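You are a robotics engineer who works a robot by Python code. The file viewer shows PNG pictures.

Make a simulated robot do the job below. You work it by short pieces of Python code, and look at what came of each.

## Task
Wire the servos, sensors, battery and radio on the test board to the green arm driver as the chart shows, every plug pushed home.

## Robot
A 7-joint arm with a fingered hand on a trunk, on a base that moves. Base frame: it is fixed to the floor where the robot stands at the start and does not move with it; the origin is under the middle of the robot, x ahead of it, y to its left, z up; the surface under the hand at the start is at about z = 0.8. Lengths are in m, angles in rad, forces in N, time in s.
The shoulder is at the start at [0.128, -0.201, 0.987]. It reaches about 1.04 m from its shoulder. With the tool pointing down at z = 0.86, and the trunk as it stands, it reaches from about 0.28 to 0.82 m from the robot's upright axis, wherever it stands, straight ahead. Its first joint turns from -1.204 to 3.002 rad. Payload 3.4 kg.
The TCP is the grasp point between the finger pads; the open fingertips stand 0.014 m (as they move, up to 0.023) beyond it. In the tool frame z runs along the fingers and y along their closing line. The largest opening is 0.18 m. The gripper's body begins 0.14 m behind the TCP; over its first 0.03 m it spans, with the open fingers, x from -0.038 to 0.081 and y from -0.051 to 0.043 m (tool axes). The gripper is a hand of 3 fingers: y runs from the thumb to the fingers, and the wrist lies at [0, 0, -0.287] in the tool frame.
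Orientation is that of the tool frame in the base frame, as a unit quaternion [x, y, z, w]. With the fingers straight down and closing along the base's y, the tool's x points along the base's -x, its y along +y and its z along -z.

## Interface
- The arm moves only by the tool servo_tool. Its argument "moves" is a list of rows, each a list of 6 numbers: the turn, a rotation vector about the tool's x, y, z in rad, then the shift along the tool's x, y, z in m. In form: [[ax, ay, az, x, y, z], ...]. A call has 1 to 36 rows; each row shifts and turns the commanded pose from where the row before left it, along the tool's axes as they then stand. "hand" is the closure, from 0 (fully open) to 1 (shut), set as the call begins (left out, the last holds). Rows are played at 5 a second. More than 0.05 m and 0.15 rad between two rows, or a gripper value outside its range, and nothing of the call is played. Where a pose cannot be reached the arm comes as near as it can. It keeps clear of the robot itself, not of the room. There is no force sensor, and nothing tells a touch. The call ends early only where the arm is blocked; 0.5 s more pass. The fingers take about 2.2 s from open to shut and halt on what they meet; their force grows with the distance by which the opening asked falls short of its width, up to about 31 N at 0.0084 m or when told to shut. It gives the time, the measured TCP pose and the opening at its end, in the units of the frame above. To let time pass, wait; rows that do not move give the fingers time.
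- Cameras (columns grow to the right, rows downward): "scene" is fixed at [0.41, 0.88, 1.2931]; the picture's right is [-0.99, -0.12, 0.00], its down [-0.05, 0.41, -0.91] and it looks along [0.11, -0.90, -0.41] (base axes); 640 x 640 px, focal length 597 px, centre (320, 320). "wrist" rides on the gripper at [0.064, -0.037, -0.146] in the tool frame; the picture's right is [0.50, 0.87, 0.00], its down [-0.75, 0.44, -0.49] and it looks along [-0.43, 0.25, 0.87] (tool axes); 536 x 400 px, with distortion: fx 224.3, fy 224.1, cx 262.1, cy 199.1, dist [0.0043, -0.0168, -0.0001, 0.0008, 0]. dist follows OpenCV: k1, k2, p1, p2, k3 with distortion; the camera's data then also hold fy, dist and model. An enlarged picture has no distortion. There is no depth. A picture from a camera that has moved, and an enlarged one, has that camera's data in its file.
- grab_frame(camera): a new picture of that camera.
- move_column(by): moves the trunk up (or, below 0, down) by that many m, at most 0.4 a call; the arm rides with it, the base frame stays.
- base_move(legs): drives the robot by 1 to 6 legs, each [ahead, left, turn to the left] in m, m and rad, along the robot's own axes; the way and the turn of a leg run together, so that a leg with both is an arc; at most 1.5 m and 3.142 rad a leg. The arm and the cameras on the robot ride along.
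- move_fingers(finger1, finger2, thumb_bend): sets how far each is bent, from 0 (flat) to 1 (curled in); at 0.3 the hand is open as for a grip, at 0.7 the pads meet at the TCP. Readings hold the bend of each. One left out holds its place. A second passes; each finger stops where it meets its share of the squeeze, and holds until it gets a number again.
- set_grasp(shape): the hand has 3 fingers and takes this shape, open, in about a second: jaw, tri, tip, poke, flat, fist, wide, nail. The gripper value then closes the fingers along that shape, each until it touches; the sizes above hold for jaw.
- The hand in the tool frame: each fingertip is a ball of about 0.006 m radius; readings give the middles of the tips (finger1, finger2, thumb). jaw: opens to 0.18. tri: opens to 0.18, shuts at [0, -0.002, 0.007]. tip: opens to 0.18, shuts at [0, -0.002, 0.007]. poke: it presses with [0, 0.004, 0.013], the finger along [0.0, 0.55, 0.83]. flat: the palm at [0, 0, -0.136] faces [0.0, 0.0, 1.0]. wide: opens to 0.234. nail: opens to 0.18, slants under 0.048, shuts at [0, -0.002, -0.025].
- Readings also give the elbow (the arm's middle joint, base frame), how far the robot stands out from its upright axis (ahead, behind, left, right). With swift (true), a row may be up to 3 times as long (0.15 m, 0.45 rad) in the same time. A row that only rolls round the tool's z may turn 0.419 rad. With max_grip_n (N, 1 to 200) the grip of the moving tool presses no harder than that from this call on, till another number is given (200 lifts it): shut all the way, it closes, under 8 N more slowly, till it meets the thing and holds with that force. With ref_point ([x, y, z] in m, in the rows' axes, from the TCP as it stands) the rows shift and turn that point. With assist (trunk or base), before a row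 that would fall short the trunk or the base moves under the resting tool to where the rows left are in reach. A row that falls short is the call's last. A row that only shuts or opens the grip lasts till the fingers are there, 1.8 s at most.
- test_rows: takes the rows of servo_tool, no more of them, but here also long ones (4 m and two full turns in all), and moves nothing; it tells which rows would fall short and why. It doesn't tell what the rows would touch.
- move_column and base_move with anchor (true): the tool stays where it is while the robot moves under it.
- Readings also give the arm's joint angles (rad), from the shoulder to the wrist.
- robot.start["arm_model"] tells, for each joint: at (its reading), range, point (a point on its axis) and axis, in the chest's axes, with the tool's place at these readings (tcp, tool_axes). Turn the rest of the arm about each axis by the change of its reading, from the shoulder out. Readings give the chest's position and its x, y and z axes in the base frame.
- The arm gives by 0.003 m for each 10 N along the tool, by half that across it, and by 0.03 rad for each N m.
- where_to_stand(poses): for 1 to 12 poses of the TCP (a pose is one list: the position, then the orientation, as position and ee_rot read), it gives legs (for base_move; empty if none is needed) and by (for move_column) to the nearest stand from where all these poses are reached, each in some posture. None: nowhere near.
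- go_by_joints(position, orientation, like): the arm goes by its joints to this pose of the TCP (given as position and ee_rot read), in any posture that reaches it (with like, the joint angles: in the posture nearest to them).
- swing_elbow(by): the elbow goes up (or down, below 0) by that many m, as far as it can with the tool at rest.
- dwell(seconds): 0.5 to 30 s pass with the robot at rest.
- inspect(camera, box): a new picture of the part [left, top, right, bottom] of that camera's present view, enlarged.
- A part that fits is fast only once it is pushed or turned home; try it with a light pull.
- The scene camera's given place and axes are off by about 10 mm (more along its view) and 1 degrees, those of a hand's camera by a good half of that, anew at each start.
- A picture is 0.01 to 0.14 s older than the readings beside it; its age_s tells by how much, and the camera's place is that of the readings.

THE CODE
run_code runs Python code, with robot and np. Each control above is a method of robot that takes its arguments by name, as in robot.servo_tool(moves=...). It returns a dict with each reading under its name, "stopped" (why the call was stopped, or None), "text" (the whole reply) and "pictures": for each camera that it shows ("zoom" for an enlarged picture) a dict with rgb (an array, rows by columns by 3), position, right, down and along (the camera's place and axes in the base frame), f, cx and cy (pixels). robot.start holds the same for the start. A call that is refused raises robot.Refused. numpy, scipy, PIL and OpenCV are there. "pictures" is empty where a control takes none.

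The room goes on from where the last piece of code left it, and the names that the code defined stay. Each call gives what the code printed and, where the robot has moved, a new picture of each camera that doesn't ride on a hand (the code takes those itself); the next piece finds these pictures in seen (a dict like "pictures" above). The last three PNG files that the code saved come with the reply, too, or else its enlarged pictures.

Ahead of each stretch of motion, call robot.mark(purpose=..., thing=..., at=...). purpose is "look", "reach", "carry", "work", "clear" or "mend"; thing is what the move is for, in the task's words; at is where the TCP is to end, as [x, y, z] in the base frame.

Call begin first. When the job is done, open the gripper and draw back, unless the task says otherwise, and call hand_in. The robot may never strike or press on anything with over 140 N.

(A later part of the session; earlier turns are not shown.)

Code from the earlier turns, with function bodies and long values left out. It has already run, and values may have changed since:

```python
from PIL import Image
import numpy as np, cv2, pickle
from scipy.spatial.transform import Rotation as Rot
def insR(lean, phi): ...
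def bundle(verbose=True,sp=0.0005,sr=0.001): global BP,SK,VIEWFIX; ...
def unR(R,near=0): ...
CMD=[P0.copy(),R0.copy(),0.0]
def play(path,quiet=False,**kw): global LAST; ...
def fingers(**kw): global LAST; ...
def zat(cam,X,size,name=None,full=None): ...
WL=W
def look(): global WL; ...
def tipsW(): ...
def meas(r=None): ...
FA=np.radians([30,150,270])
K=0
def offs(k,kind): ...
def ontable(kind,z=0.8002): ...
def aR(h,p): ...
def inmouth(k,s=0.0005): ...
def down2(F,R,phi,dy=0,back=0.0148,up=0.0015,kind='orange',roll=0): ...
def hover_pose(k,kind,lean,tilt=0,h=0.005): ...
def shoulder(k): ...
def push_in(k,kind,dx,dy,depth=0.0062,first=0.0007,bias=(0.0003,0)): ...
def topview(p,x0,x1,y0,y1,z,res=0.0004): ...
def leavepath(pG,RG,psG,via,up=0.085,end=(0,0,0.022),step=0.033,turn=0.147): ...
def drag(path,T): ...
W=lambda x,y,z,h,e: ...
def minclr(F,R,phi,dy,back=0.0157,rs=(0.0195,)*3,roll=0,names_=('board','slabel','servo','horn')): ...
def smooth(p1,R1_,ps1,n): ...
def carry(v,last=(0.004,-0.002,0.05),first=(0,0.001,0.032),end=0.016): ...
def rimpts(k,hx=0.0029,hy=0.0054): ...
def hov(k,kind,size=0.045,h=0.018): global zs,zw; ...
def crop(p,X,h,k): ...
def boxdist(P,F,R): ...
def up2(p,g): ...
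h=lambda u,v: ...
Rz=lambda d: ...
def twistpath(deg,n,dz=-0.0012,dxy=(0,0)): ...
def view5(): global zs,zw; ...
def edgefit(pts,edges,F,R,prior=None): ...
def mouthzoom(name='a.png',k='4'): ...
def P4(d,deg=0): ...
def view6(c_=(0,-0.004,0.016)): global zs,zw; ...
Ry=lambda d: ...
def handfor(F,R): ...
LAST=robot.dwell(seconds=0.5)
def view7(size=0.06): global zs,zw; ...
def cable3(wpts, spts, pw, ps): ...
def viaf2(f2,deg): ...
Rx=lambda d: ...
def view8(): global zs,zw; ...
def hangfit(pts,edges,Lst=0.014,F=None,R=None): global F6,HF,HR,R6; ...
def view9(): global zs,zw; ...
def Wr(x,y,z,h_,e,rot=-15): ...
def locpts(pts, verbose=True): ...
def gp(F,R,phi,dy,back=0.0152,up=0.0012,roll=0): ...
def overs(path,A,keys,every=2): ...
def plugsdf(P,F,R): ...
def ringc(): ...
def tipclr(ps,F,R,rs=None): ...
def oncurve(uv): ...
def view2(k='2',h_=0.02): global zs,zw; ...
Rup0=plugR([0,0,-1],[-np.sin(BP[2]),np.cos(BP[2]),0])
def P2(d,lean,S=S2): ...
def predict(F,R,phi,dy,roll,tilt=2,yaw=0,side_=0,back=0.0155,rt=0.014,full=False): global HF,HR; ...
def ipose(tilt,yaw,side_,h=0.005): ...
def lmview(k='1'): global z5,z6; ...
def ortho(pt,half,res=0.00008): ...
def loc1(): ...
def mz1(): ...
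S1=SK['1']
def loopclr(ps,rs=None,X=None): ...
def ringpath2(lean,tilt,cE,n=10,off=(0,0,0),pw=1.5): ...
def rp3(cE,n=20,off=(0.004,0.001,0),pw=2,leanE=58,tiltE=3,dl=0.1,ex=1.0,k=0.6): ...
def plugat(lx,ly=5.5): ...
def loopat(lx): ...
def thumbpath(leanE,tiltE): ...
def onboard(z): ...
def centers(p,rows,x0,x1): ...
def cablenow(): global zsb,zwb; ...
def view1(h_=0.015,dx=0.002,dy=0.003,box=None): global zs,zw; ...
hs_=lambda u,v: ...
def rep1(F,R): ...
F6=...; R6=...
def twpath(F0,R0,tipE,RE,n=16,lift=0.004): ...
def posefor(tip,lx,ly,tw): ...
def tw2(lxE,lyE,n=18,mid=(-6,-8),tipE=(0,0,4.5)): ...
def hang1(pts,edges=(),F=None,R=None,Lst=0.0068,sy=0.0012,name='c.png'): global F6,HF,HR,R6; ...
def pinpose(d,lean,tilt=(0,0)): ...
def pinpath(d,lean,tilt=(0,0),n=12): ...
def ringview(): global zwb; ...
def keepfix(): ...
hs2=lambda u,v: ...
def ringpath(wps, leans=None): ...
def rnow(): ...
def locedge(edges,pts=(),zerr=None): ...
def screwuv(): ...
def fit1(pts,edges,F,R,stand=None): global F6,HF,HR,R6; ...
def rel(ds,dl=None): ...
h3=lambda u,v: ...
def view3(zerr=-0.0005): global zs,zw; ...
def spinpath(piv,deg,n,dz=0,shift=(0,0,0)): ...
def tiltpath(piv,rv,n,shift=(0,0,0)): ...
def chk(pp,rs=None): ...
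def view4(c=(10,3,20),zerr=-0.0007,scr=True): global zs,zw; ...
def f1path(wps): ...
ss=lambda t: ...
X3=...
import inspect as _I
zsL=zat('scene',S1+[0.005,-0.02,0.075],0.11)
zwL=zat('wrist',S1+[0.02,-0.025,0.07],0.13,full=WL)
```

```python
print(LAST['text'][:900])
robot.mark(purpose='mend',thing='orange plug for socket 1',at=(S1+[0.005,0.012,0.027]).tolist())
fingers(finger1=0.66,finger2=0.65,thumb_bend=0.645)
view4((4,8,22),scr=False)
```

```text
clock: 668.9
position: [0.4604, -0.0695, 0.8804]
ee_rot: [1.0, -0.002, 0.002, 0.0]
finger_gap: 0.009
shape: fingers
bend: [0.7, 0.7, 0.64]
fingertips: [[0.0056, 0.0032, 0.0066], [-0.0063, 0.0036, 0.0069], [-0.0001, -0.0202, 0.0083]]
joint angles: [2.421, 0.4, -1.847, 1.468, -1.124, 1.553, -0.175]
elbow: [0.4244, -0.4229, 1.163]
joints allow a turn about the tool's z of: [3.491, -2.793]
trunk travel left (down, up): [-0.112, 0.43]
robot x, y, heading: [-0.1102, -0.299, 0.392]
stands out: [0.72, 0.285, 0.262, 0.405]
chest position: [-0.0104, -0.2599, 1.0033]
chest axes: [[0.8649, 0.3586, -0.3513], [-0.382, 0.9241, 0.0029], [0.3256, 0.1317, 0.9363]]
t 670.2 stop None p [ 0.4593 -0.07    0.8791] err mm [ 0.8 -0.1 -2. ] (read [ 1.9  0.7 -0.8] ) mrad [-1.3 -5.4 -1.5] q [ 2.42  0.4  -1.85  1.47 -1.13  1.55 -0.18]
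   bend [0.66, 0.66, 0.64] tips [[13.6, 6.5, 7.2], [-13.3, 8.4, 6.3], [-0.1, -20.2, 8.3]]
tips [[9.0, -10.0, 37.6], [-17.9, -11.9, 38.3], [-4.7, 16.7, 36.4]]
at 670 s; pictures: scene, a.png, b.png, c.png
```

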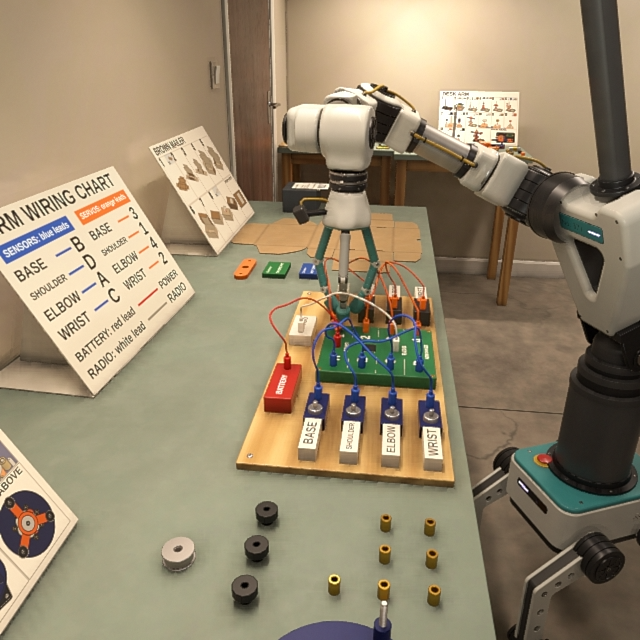

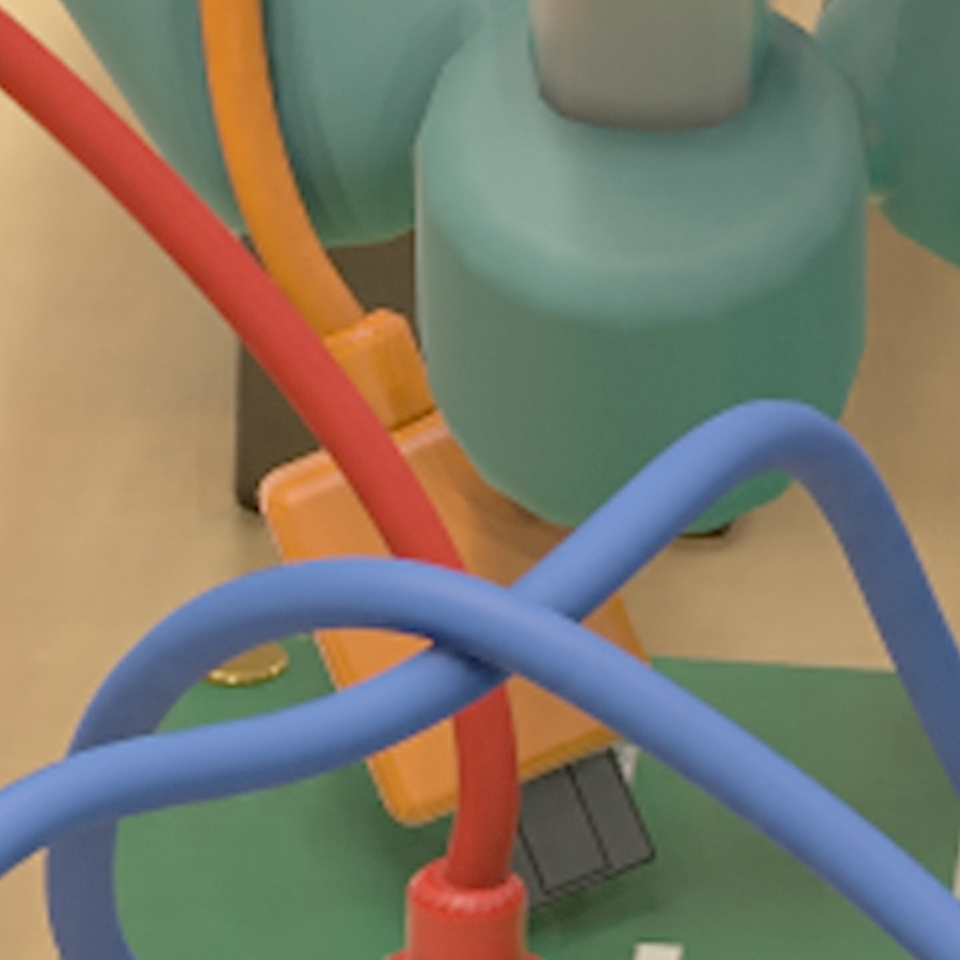

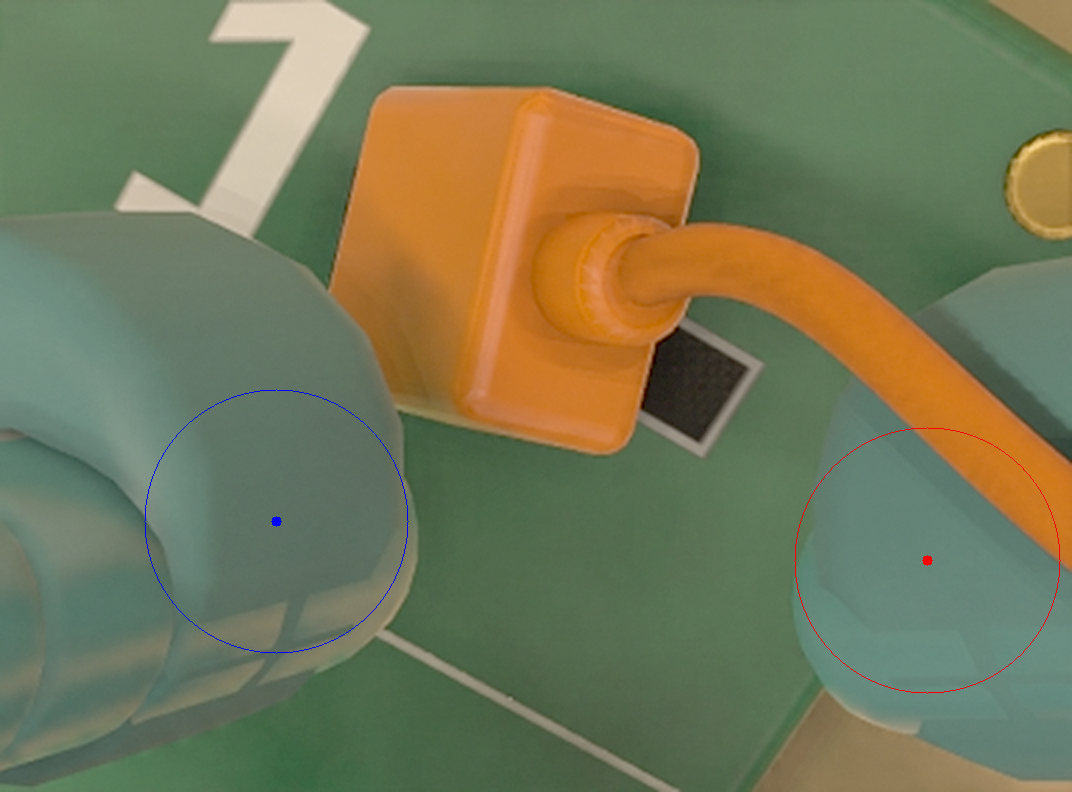

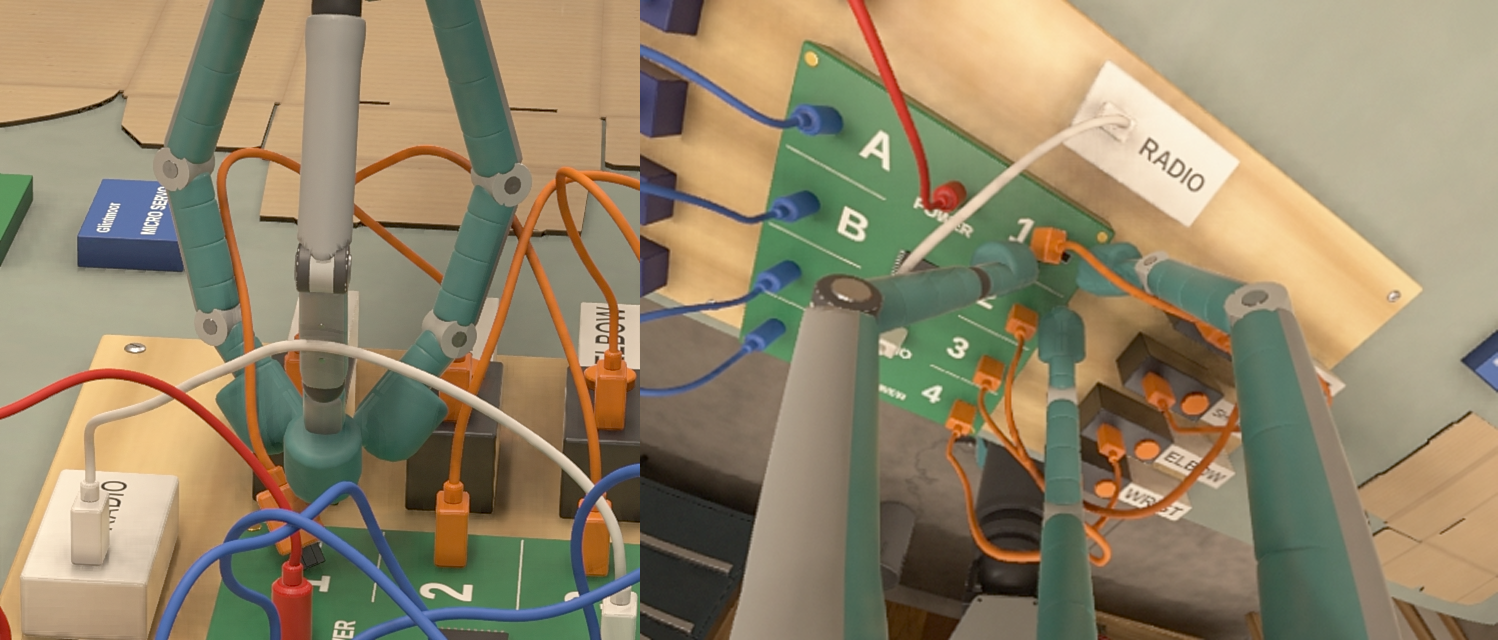

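```python
locedge([],[screwuv()],zerr=-0.001)
pts=[('w','rt1',h(532,85)),('w','rb1',h(706,136)),('w','rb2',h(628,462)),('w','rt2',h(455,420)),('w','ft1',h(378,84)),('w',[0,0,-0.026],h(645,275)),
     ('s','ft1',h3(402,832)),('s','rt1',h3(256,486)),('s','nt2',h3(655,857)),('s',[0,0,-0.026],h3(352,325))]
fit1(pts,[('s','ft1','ft2',h3(560,765)),('s','ft2','rt2',h3(635,630)),('w','ft1','ft2',h(335,270))],F6,R6,stand=0)
print('tips',np.round((tipsW()-S1)*1e3,1).tolist())
```

```text
screw px [279. 202.] [271. 197.] [5.7 6.1]
fix [-0.6 -0.1 -1.   0.3 -0.7 -0.2] [-0.01 -0.01 -0.06] true err [ 1.   0.8 -1.2]
res [ 0.5  0.3 -0.8 -0.  -0.5 -0.7  0.7 -0.5  0.   0.1 -0.2  0.3 -0.  -0.7  0.5  0.1  0.4  0.7 -0.2 -0.3  0.6  0.2  0.1  0. ]
front [ 1.3 15.   8.5] tongue [-1.8 17.1  2. ] top leans [ 24.6 -16.2] twist 106.8 boot [12.2  7.7 31. ]
  corners [[2.5, 16.3, -0.3], [2.0, 20.0, 1.1], [-5.6, 14.1, 2.9], [-6.1, 17.8, 4.3]]
tips in plug [[9.5, -12.7, -35.8], [34.5, -11.0, -25.8], [14.7, 13.3, -21.6]] ringc in plug [ 19.8  -2.1 -27.1]
tips [[9.2, -9.1, 38.3], [-17.7, -11.0, 39.1], [-4.5, 17.6, 37.2]]
at 670 s; pictures: a.png
```

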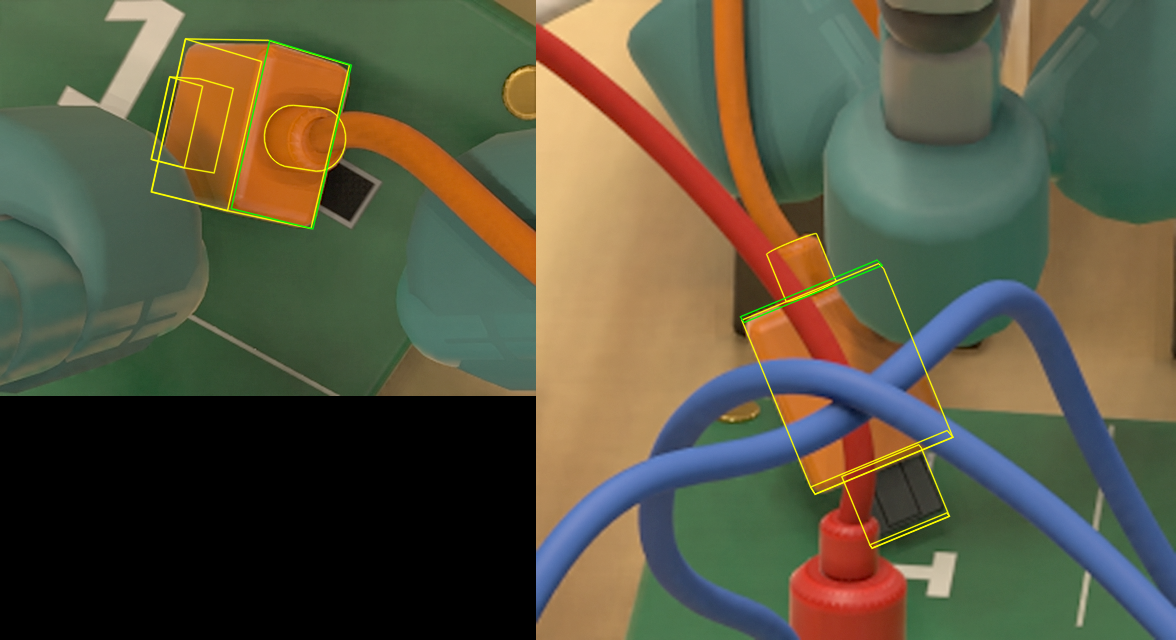

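```python
zsL2=zat('scene',S1+[0.005,-0.02,0.075],0.11); zwL2=zat('wrist',S1+[0.02,-0.025,0.07],0.13,full=WL)
Image.fromarray(up2(zsL2,0.7)).save('a.png'); Image.fromarray(up2(zwL2,0.7)).save('b.png')
```

```text
at 670 s; pictures: a.png, b.png
```

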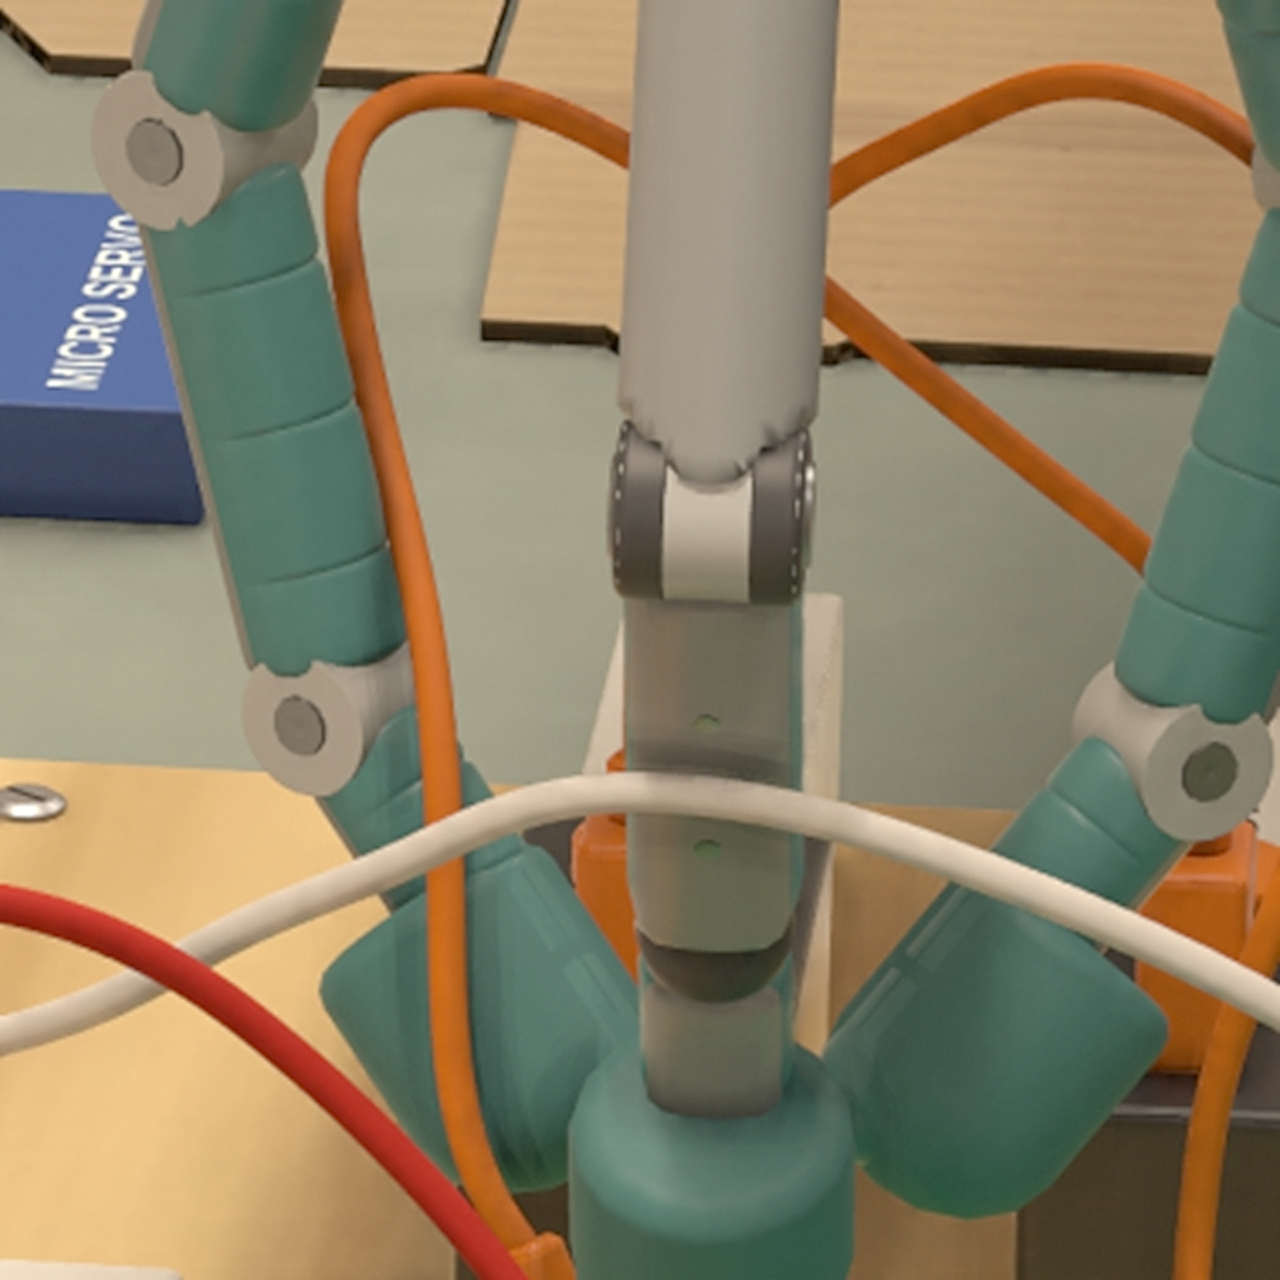

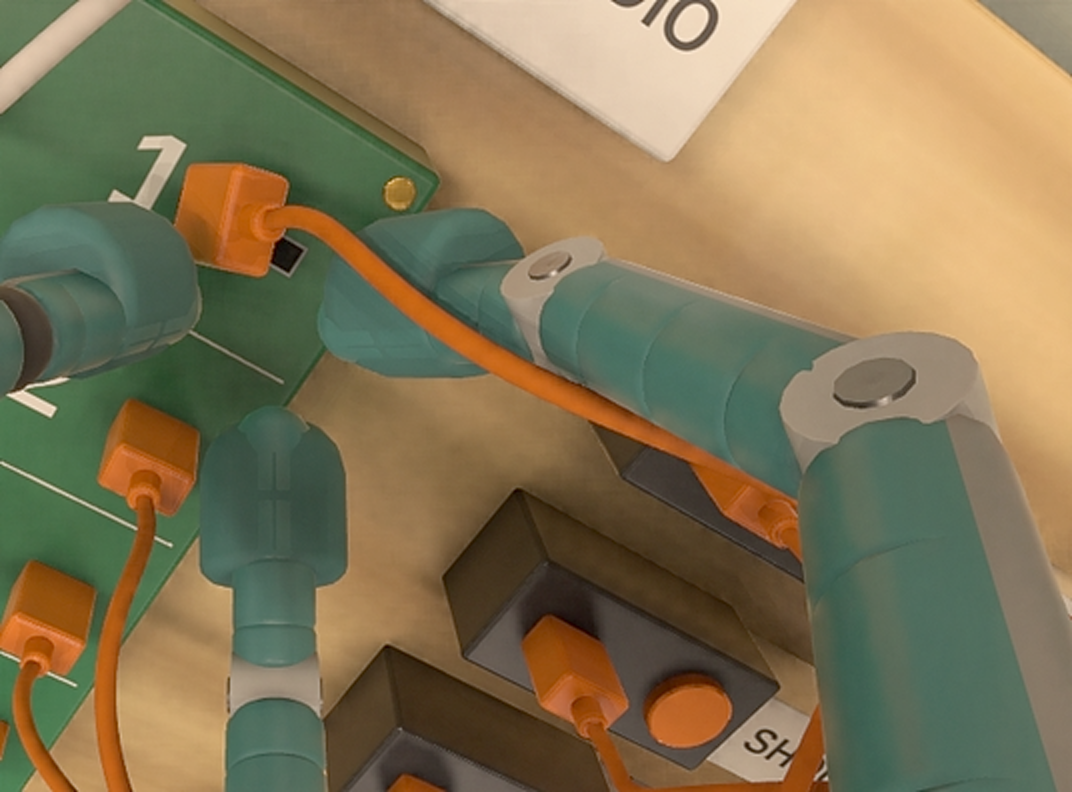

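```python
def tipsat(ps,T): return ps[0]+np.array(T)@ps[1].T
P,Rt=meas(); off=CMD[0]-P
Tn=np.array(LAST['fingertips']); T2=Tn.copy(); T2[2]=[0,-0.026,0.008]; T2[1,:2]*=0.019/np.linalg.norm(T2[1,:2])
def cpath(wps):
    # wps: (true centre of the tips' plane rel. S1 mm, lean, tx, ty)
    P,Rt=meas(); f=np.array([0,0,0.007]); now=P+Rt@f; c0=CMD[0]+CMD[1]@f; out=[]; ps=CMD[2]
    for d,lean,tx,ty in wps:
        R=Rot.from_rotvec(np.radians([-ty,tx,0])).as_matrix()@insR(lean,0); ps=unR(R,ps)[1]
        out.append((c0+(S1+np.array(d)*1e-3-now)-R@f,R,ps))
    return out
print('centre now',np.round((P+Rt@[0,0,0.007]-S1)*1e3,1))
W=[((-3.2,-0.5,36.5),88,0,0),((-1.3,2.3,32),84,0,0),((0.3,4.5,26),80,0,0),((1.3,6.3,20.5),77,0,0),((2,8.5,18.2),75,0,0),((2.2,10.7,17.8),75,0,0)]
pp=cpath(W)
foot0=S1+np.array([2.5,16.3,-0.3])*1e-3
def leanmore(deg):
    D=Rot.from_rotvec(np.radians(deg)*np.array([np.sin(np.radians(33)),np.cos(np.radians(33)),0])).as_matrix(); return foot0+D@(F6-foot0),D@R6
for ps in pp:
    ps_=(ps[0]-off,ps[1]); TT=tipsat(ps_,T2)
    print(np.round((TT-S1)*1e3,1).tolist(),[np.round((plugsdf(TT,*leanmore(d))-0.0062)*1e3,1).tolist() for d in (0,5,10)])
print('in plug',np.round((TT-F6)@R6*1e3,1).tolist())
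chk(pp,(0.015,0.019,0.026))
```

```text
centre now [-4.4 -2.6 38.5]
[[10.1, -7.5, 36.3], [-19.6, -10.1, 37.2], [-2.3, 25.5, 35.5]] [[6.2, 21.9, 9.2], [5.9, 23.3, 11.0], [6.5, 24.7, 12.7]]
[[11.5, -5.6, 31.8], [-18.4, -6.1, 32.7], [1.4, 28.2, 31.0]] [[4.4, 17.7, 9.5], [3.5, 19.1, 10.9], [3.2, 20.4, 12.1]]
[[12.5, -4.3, 25.8], [-17.3, -2.7, 26.7], [4.8, 30.1, 25.0]] [[3.7, 13.7, 8.8], [2.1, 14.8, 9.9], [0.7, 15.8, 10.9]]
[[13.1, -3.1, 20.3], [-16.7, 0.0, 21.2], [7.1, 31.6, 19.5]] [[3.2, 10.5, 8.0], [1.5, 11.2, 8.9], [-0.1, 12.0, 9.6]]
[[13.4, -1.3, 18.0], [-16.2, 2.9, 18.9], [8.7, 33.6, 17.2]] [[2.4, 8.3, 8.8], [0.9, 9.0, 9.6], [-0.7, 9.6, 10.3]]
[[13.6, 0.9, 17.6], [-16.0, 5.1, 18.5], [8.9, 35.8, 16.8]] [[0.5, 7.4, 10.7], [-1.0, 8.1, 11.4], [-2.5, 8.7, 12.0]]
in plug [[-4.4, -11.2, -16.9], [21.6, -3.6, -4.2], [-9.1, 21.4, -4.5]]
0.07 every row is in reach {'lead red': (-7.3, 'f2.1', 5), 'lead white': (9.7, 'f2.1', 0), 'lead o1': (-6.6, 'f1.1', 1), 'lead o3': (-0.7, 'f1.2', 2), 'lead o4': (-5.6, 'f1.1', 4), 'plug 2': (7.9, 'f1.0', 4), 'plug POWER': (11.2, 'f2.0', 5)}
at 670 s; pictures: scene
```

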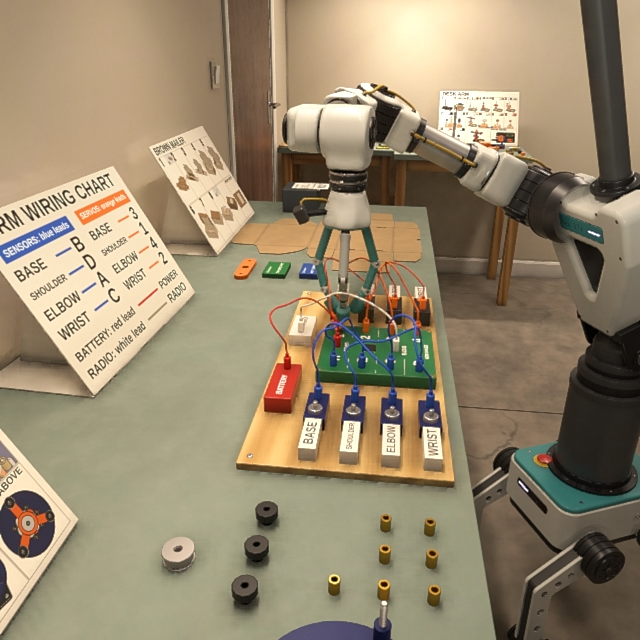

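```python
W=[((-4.0,-2.0,37.6),89,0,0),((-3.0,-0.4,35.5),87,0,0),((-1.3,2.0,31.5),84,0,0),((0.3,4.2,26),80,0,0),((1.3,6.0,20.5),77,0,0),((1.9,8.0,17.2),75.5,0,0),((2.1,9.6,16.5),75,0,0),((2.2,10.4,16.4),75,0,0)]
pp=cpath(W)
for ps in pp:
    TT=tipsat((ps[0]-off,ps[1]),Tn); print([np.round((plugsdf(TT,*leanmore(d))-0.0062)*1e3,1).tolist() for d in (0,5)])
chk(pp)
robot.mark(purpose='reach',thing='orange plug for socket 1',at=pp[-1][0].tolist())
play(pp,max_grip_n=12); view4((4,10,18),scr=False)
```

```text
[[7.5, 20.7, 4.4], [7.3, 22.0, 6.7]]
[[6.4, 18.3, 3.7], [6.0, 19.7, 5.8]]
[[4.7, 14.6, 3.7], [3.6, 16.0, 5.1]]
[[3.9, 10.7, 3.3], [2.4, 11.8, 4.4]]
[[3.5, 7.5, 2.6], [1.8, 8.3, 3.5]]
[[3.1, 5.2, 3.0], [1.6, 5.9, 3.7]]
[[2.0, 4.2, 4.1], [0.6, 4.9, 4.8]]
[[1.3, 3.9, 4.8], [-0.1, 4.6, 5.5]]
0.07 every row is in reach {'lead white': (3.1, 'f2.1', 0), 'lead o1': (-7.2, 'f1.1', 2), 'lead o3': (1.1, 'f1.1', 1), 'lead o4': (-3.8, 'f1.2', 5), 'lead red': (-2.5, 'f2.1', 7), 'plug 2': (9.4, 'f1.0', 6), 'driver': (11.4, 'f0.0', 7)}
t 672.3 stop None p [ 0.4653 -0.0569  0.8588] err mm [ 0.2  0.  -0.2] (read [0.9 0.  0.8] ) mrad [0.5 2.3 2.7] q [ 2.4   0.36 -1.9   1.44 -1.11  1.5   0.06]
   bend [0.66, 0.65, 0.64] tips [[13.6, 6.5, 7.2], [-14.7, 9.0, 6.8], [-0.1, -20.2, 8.3]]
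tips [[12.8, -0.1, 17.1], [-15.2, 4.7, 17.6], [6.4, 29.2, 16.0]]
at 672 s; pictures: scene, a.png, b.png, c.png
```

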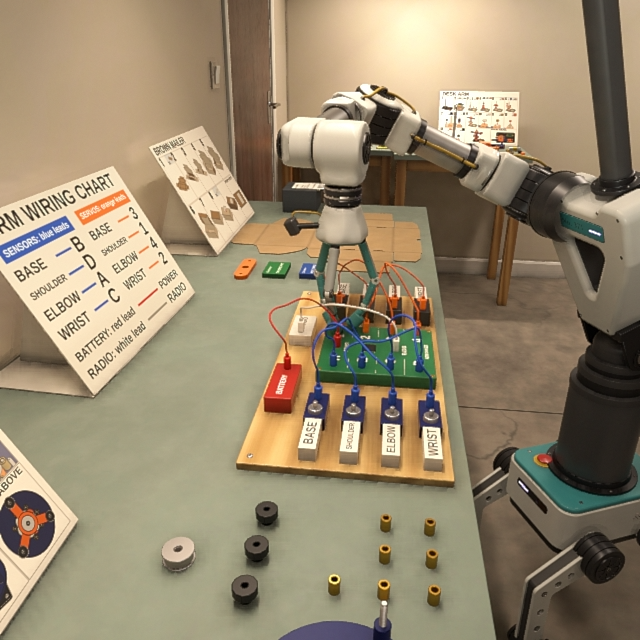

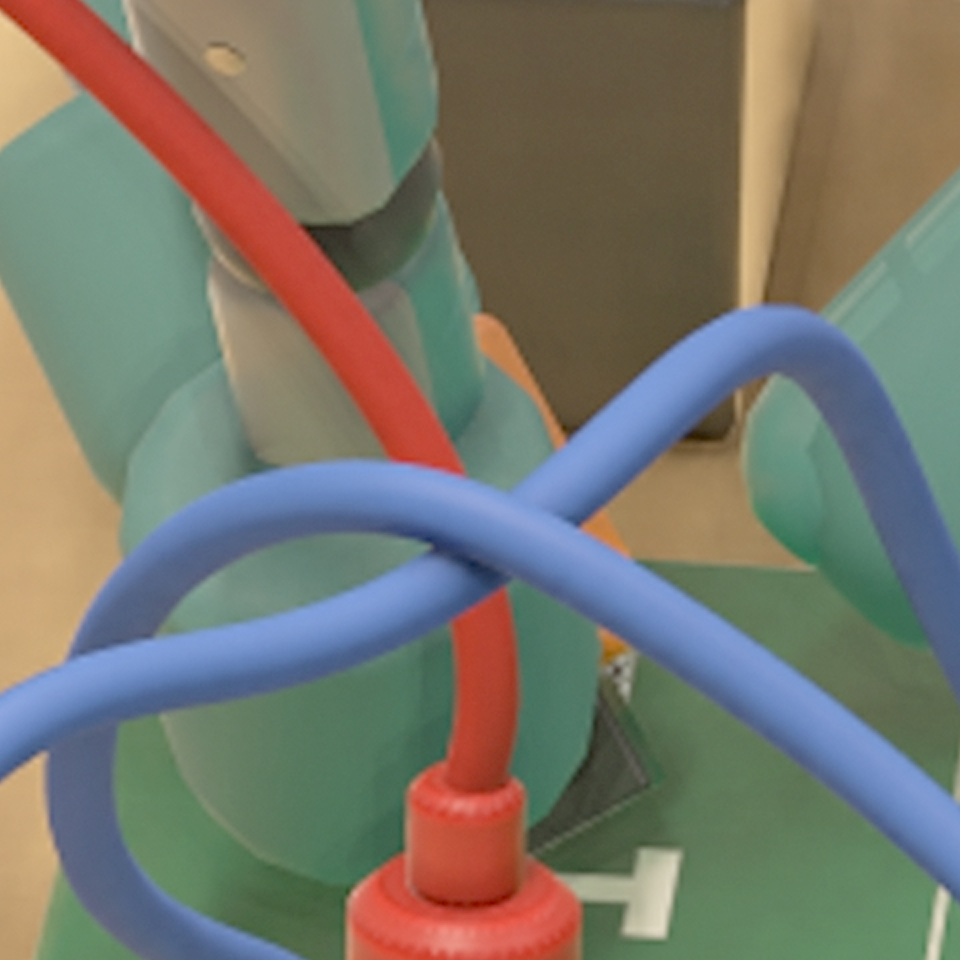

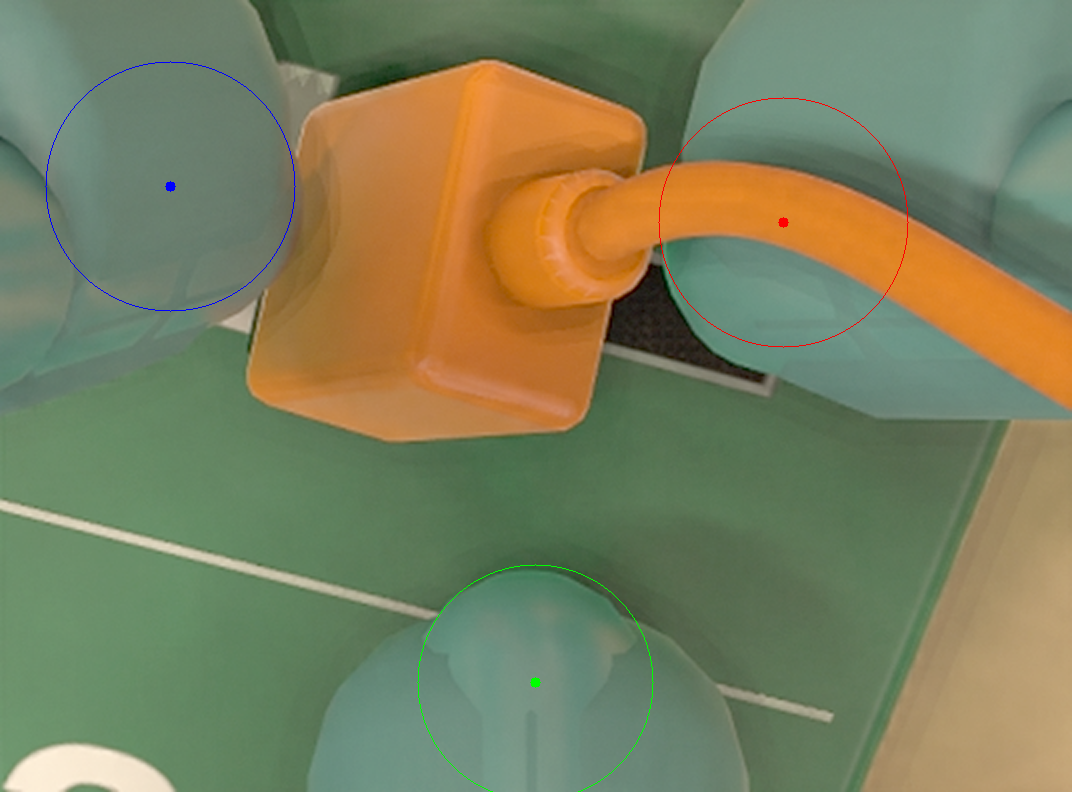

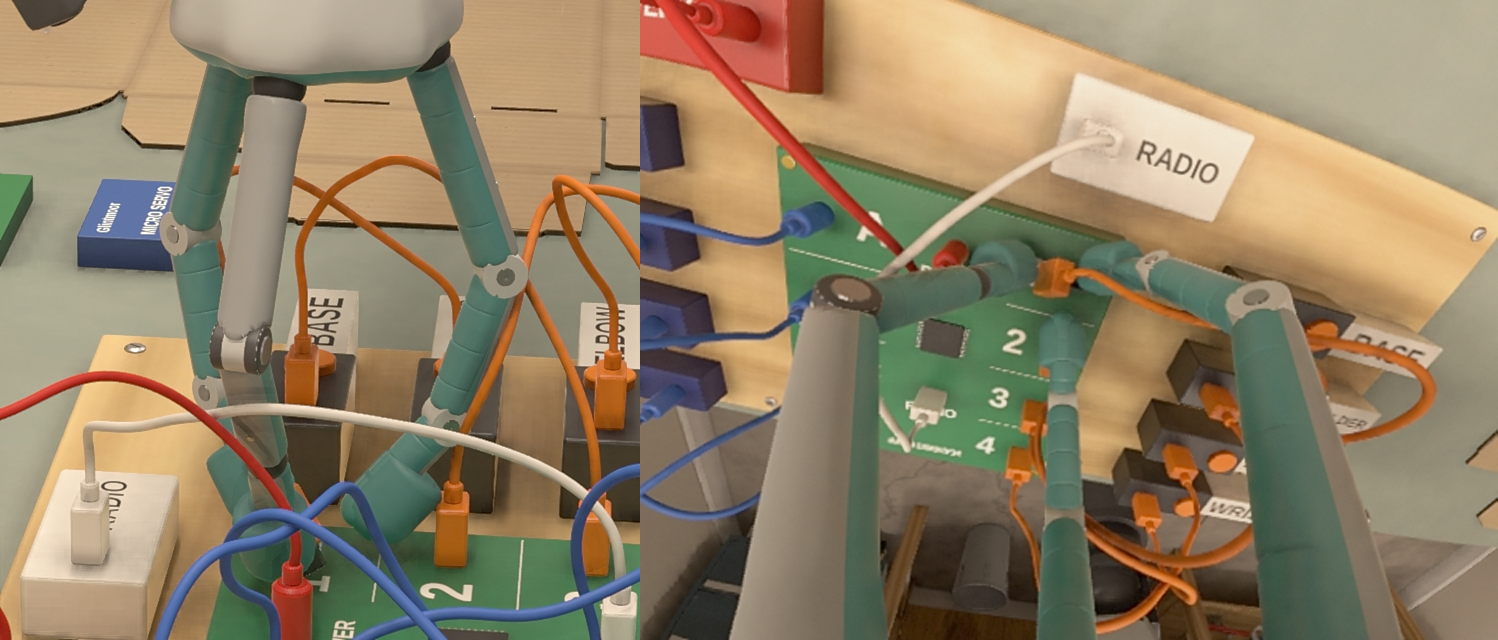

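```python
pts=[('w','rt1',h(482,56)),('w','rb1',h(653,120)),('w','rb2',h(583,434)),('w','rt2',h(410,378)),('w','ft1',h(306,108)),('w','ft2',h(243,392)),('w','fb2',h(390,445)),('w',[0,0,-0.026],h(597,232)),
     ('s','nt2',h3(652,787))]
fit1(pts,[('s','ft2','rt2',h3(540,400)),('s','fb2','rb2',h3(610,520))][:1],F6,R6,stand=0)
```

```text
res [ 0.3  0.4 -0.8 -0.2 -0.7 -0.3  0.4  0.2  0.3 -0.   0.2  0.2 -0.1 -0.4  0.   0.2  0.4  0.2  1.8 -0. ]
front [ 1.1 19.2  9. ] tongue [-2.8 21.8  3.1] top leans [ 31.2 -20.3] twist 91.6 boot [14.6 10.2 29.3]
  corners [[0.6, 19.9, 0.1], [1.4, 23.7, 1.2], [-6.9, 19.9, 5.0], [-6.1, 23.7, 6.2]]
tips in plug [[-5.2, -13.6, -19.1], [18.4, -14.2, -3.3], [-0.6, 12.4, -4.8]] ringc in plug [ 4.8 -4.  -8.2]
at 672 s; pictures: a.png
```

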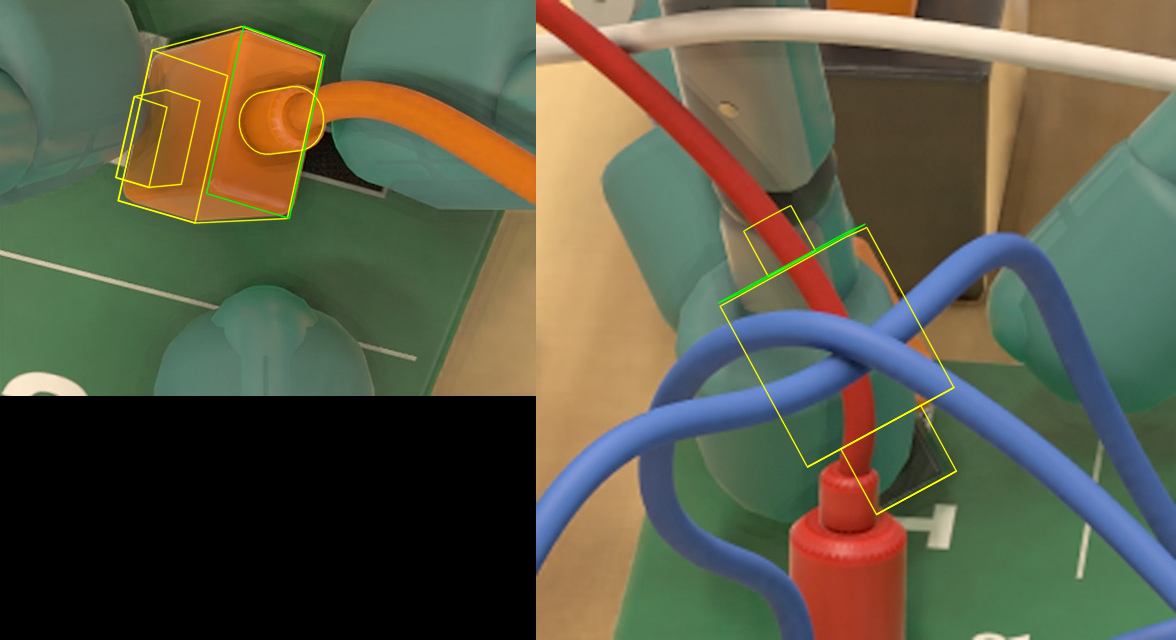

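```python
robot.mark(purpose='reach',thing='orange plug for socket 1',at=CMD[0].tolist())
fingers(finger1=0.685,thumb_bend=0.70); view4((4,12,16),scr=False)
```

```text
t 673.5 stop None p [ 0.4653 -0.0569  0.8592] err mm [0.2 0.  0.2] (read [0.9 0.1 1.2] ) mrad [1.4 1.6 2.9] q [ 2.4   0.36 -1.9   1.44 -1.11  1.5   0.06]
   bend [0.67, 0.65, 0.7] tips [[11.8, 6.5, 7.7], [-14.7, 9.0, 6.8], [0.3, -6.4, 7.9]]
tips [[11.1, 0.4, 17.0], [-15.2, 4.7, 18.0], [3.3, 15.8, 16.9]]
at 674 s; pictures: scene, a.png, b.png, c.png
```

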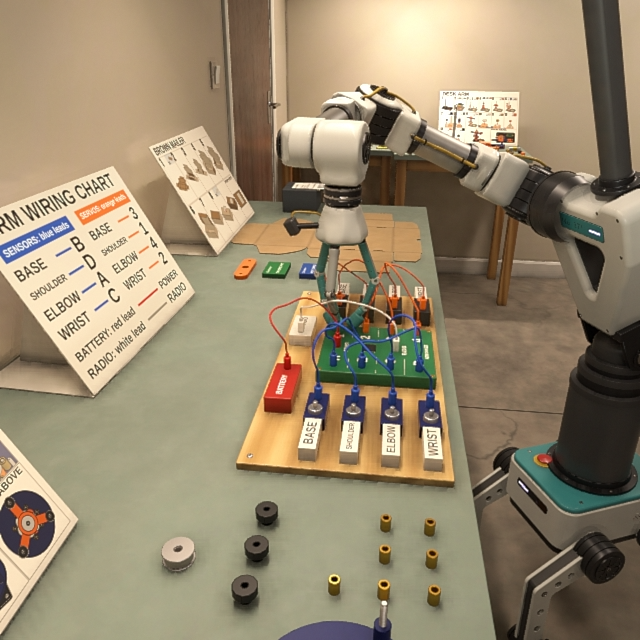

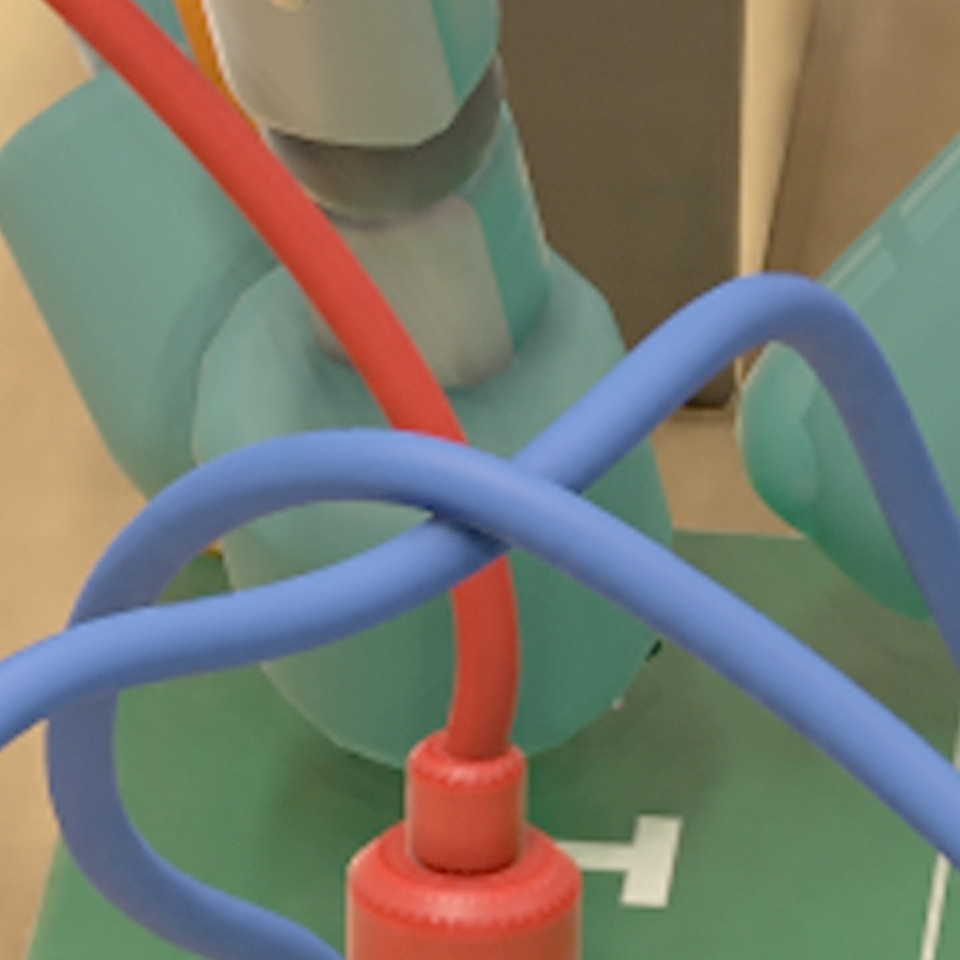

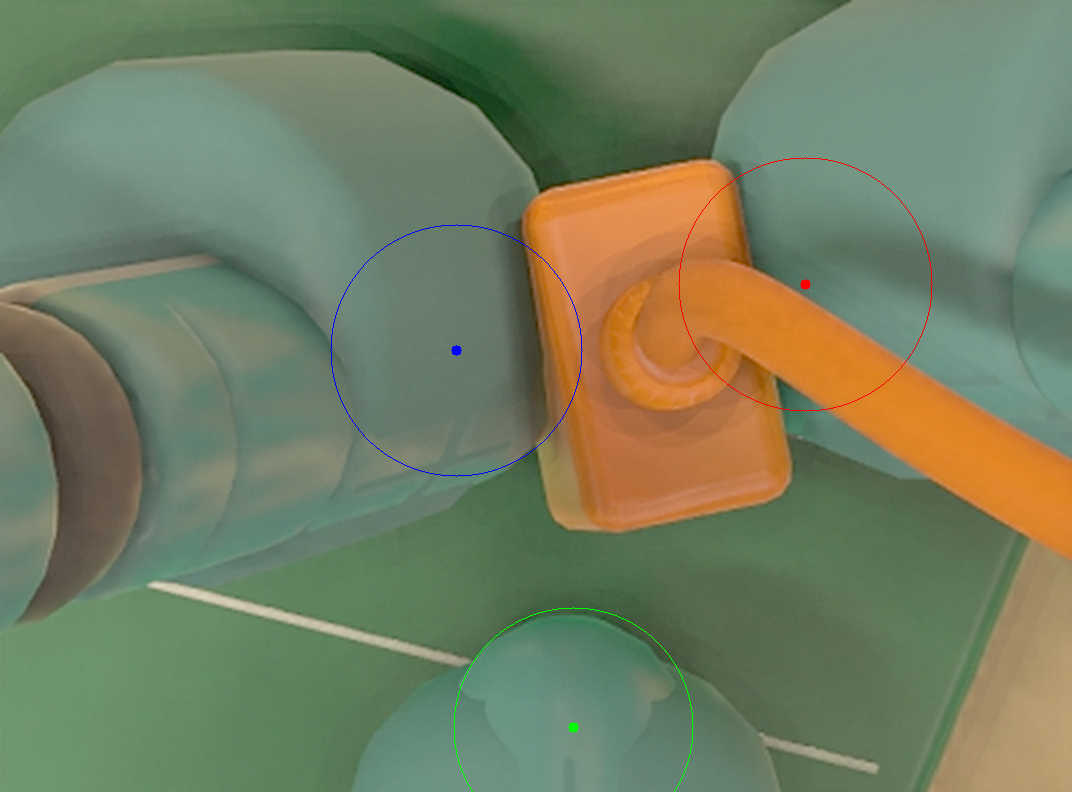

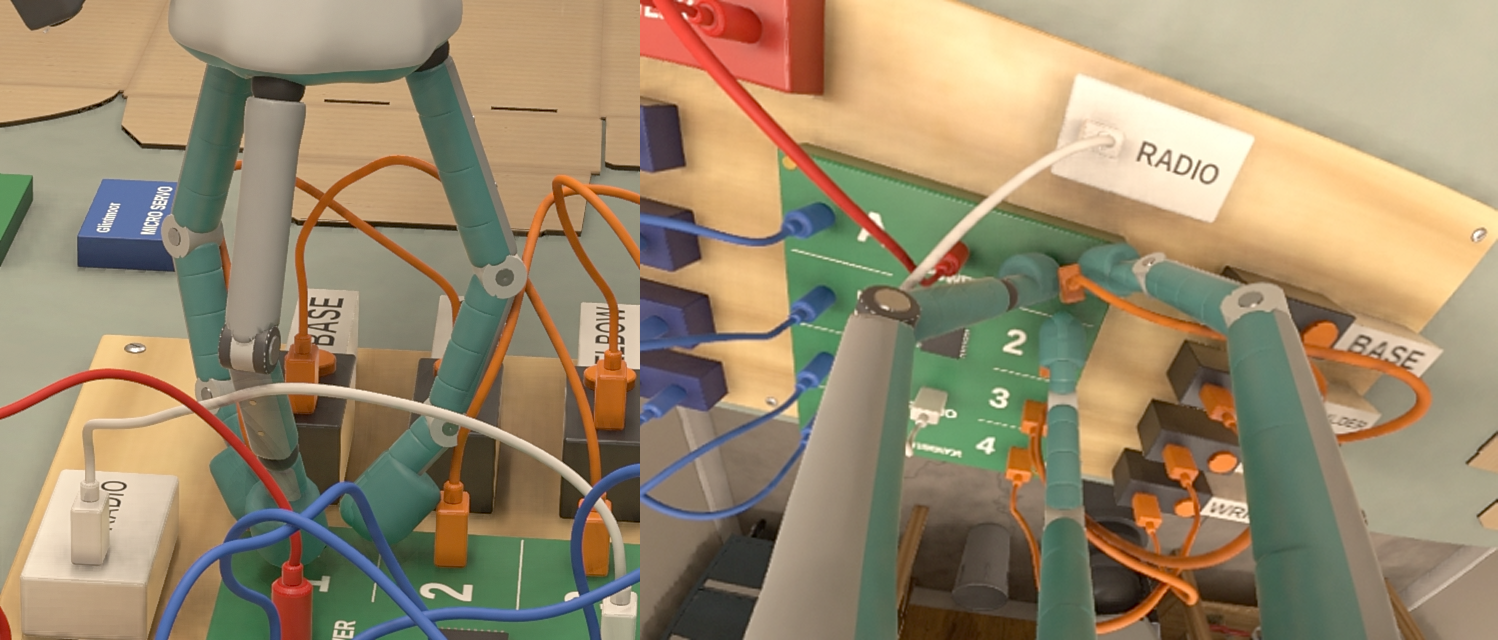

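```python
TW=tipsW(); mid=(TW[0]+TW[2])/2
pts=[('w','rt1',h(518,194)),('w','rb1',h(734,153)),('w','rb2',h(798,493)),('w','rt2',h(590,538)),('w','ft2',h(554,530)),('w',[0,0,-0.026],h(675,343))]
R0=Rot.from_rotvec(np.radians([-10,25,0])).as_matrix()@Rot.from_rotvec([0,0,np.radians(115)]).as_matrix()@Rup0
fit1(pts,[],mid+0.011*R0[:,2],R0,stand=0)
```

```text
res [ 1.   0.2 -1.1  0.6 -1.2  0.   0.5 -0.5  0.1 -0.2  0.1 -0.2 -0. ]
front [0.9 7.4 8.8] tongue [-2.5  7.2  2.1] top leans [27.3  1.4] twist 118.6 boot [12.9  8.  31.9]
  corners [[1.9, 7.2, -0.1], [0.4, 10.9, 0.6], [-5.4, 3.5, 3.7], [-6.9, 7.1, 4.4]]
tips in plug [[-1.8, -8.8, -11.8], [18.0, 5.3, -0.7], [-1.9, 8.1, -8.4]] ringc in plug [ 7.5 -1.  -6.2]
at 674 s; pictures: a.png
```

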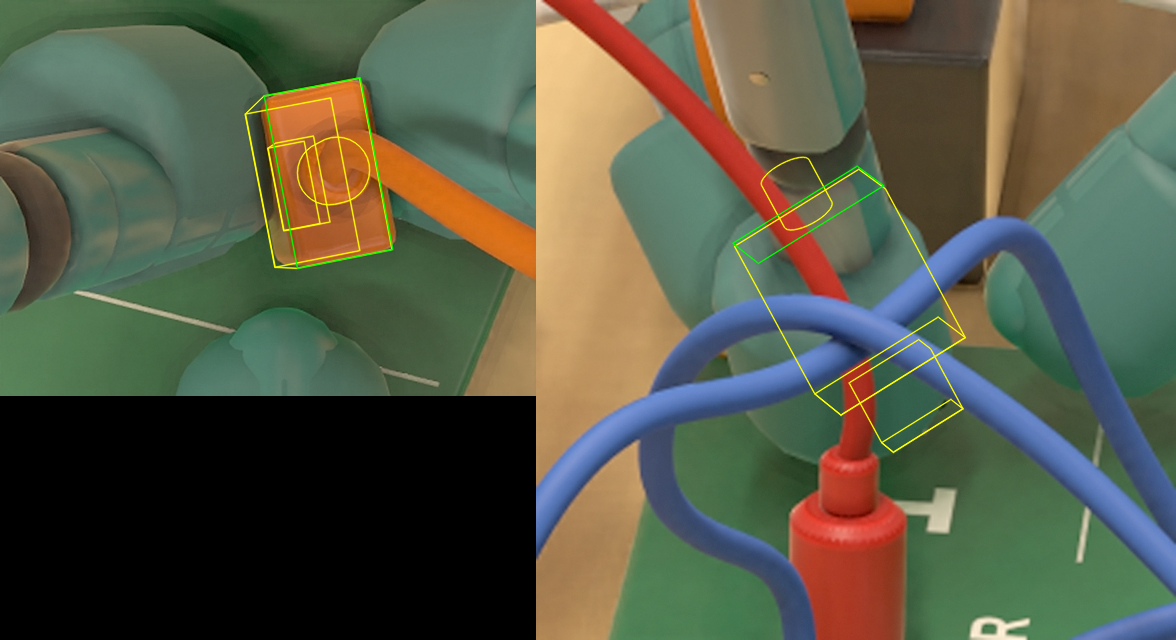

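```python
TW=tipsW(); mid=((TW[0]+TW[2])/2-S1)*1e3; print(np.round(mid,1))
pp=spinpath(mid,61.5,12,dz=6.5,shift=(0-mid[0],3-mid[1],0))
pp=rel([(0,0,3.5)])+pp
chk(pp)
for i in (0,4,8,12): print(np.round((tipsat((pp[i][0]-CMD[0]+meas()[0],pp[i][1]),LAST['fingertips'])-S1)*1e3,1).tolist())
```

```text
[ 7.2  8.1 17. ]
0.132 every row is in reach {'plug 2': (10.5, 'f1.0', 0), 'lead red': (8.9, 'f2.1', 0), 'lead o1': (-8.6, 'f1.2', 4), 'lead o3': (1.7, 'f1.2', 4), 'lead o4': (-2.8, 'f1.1', 0), 'lead white': (-7.6, 'f2.1', 8)}
[[11.1, 0.3, 20.6], [-15.2, 4.8, 21.5], [3.3, 15.8, 20.4]]
[[11.2, 0.4, 23.6], [-15.2, -2.7, 24.5], [-0.6, 13.0, 23.4]]
[[10.1, 1.6, 23.6], [-11.5, -13.9, 24.5], [-6.3, 7.0, 23.4]]
[[8.7, 2.7, 23.6], [-7.8, -18.2, 24.5], [-8.6, 3.3, 23.4]]
at 674 s; pictures: scene
```

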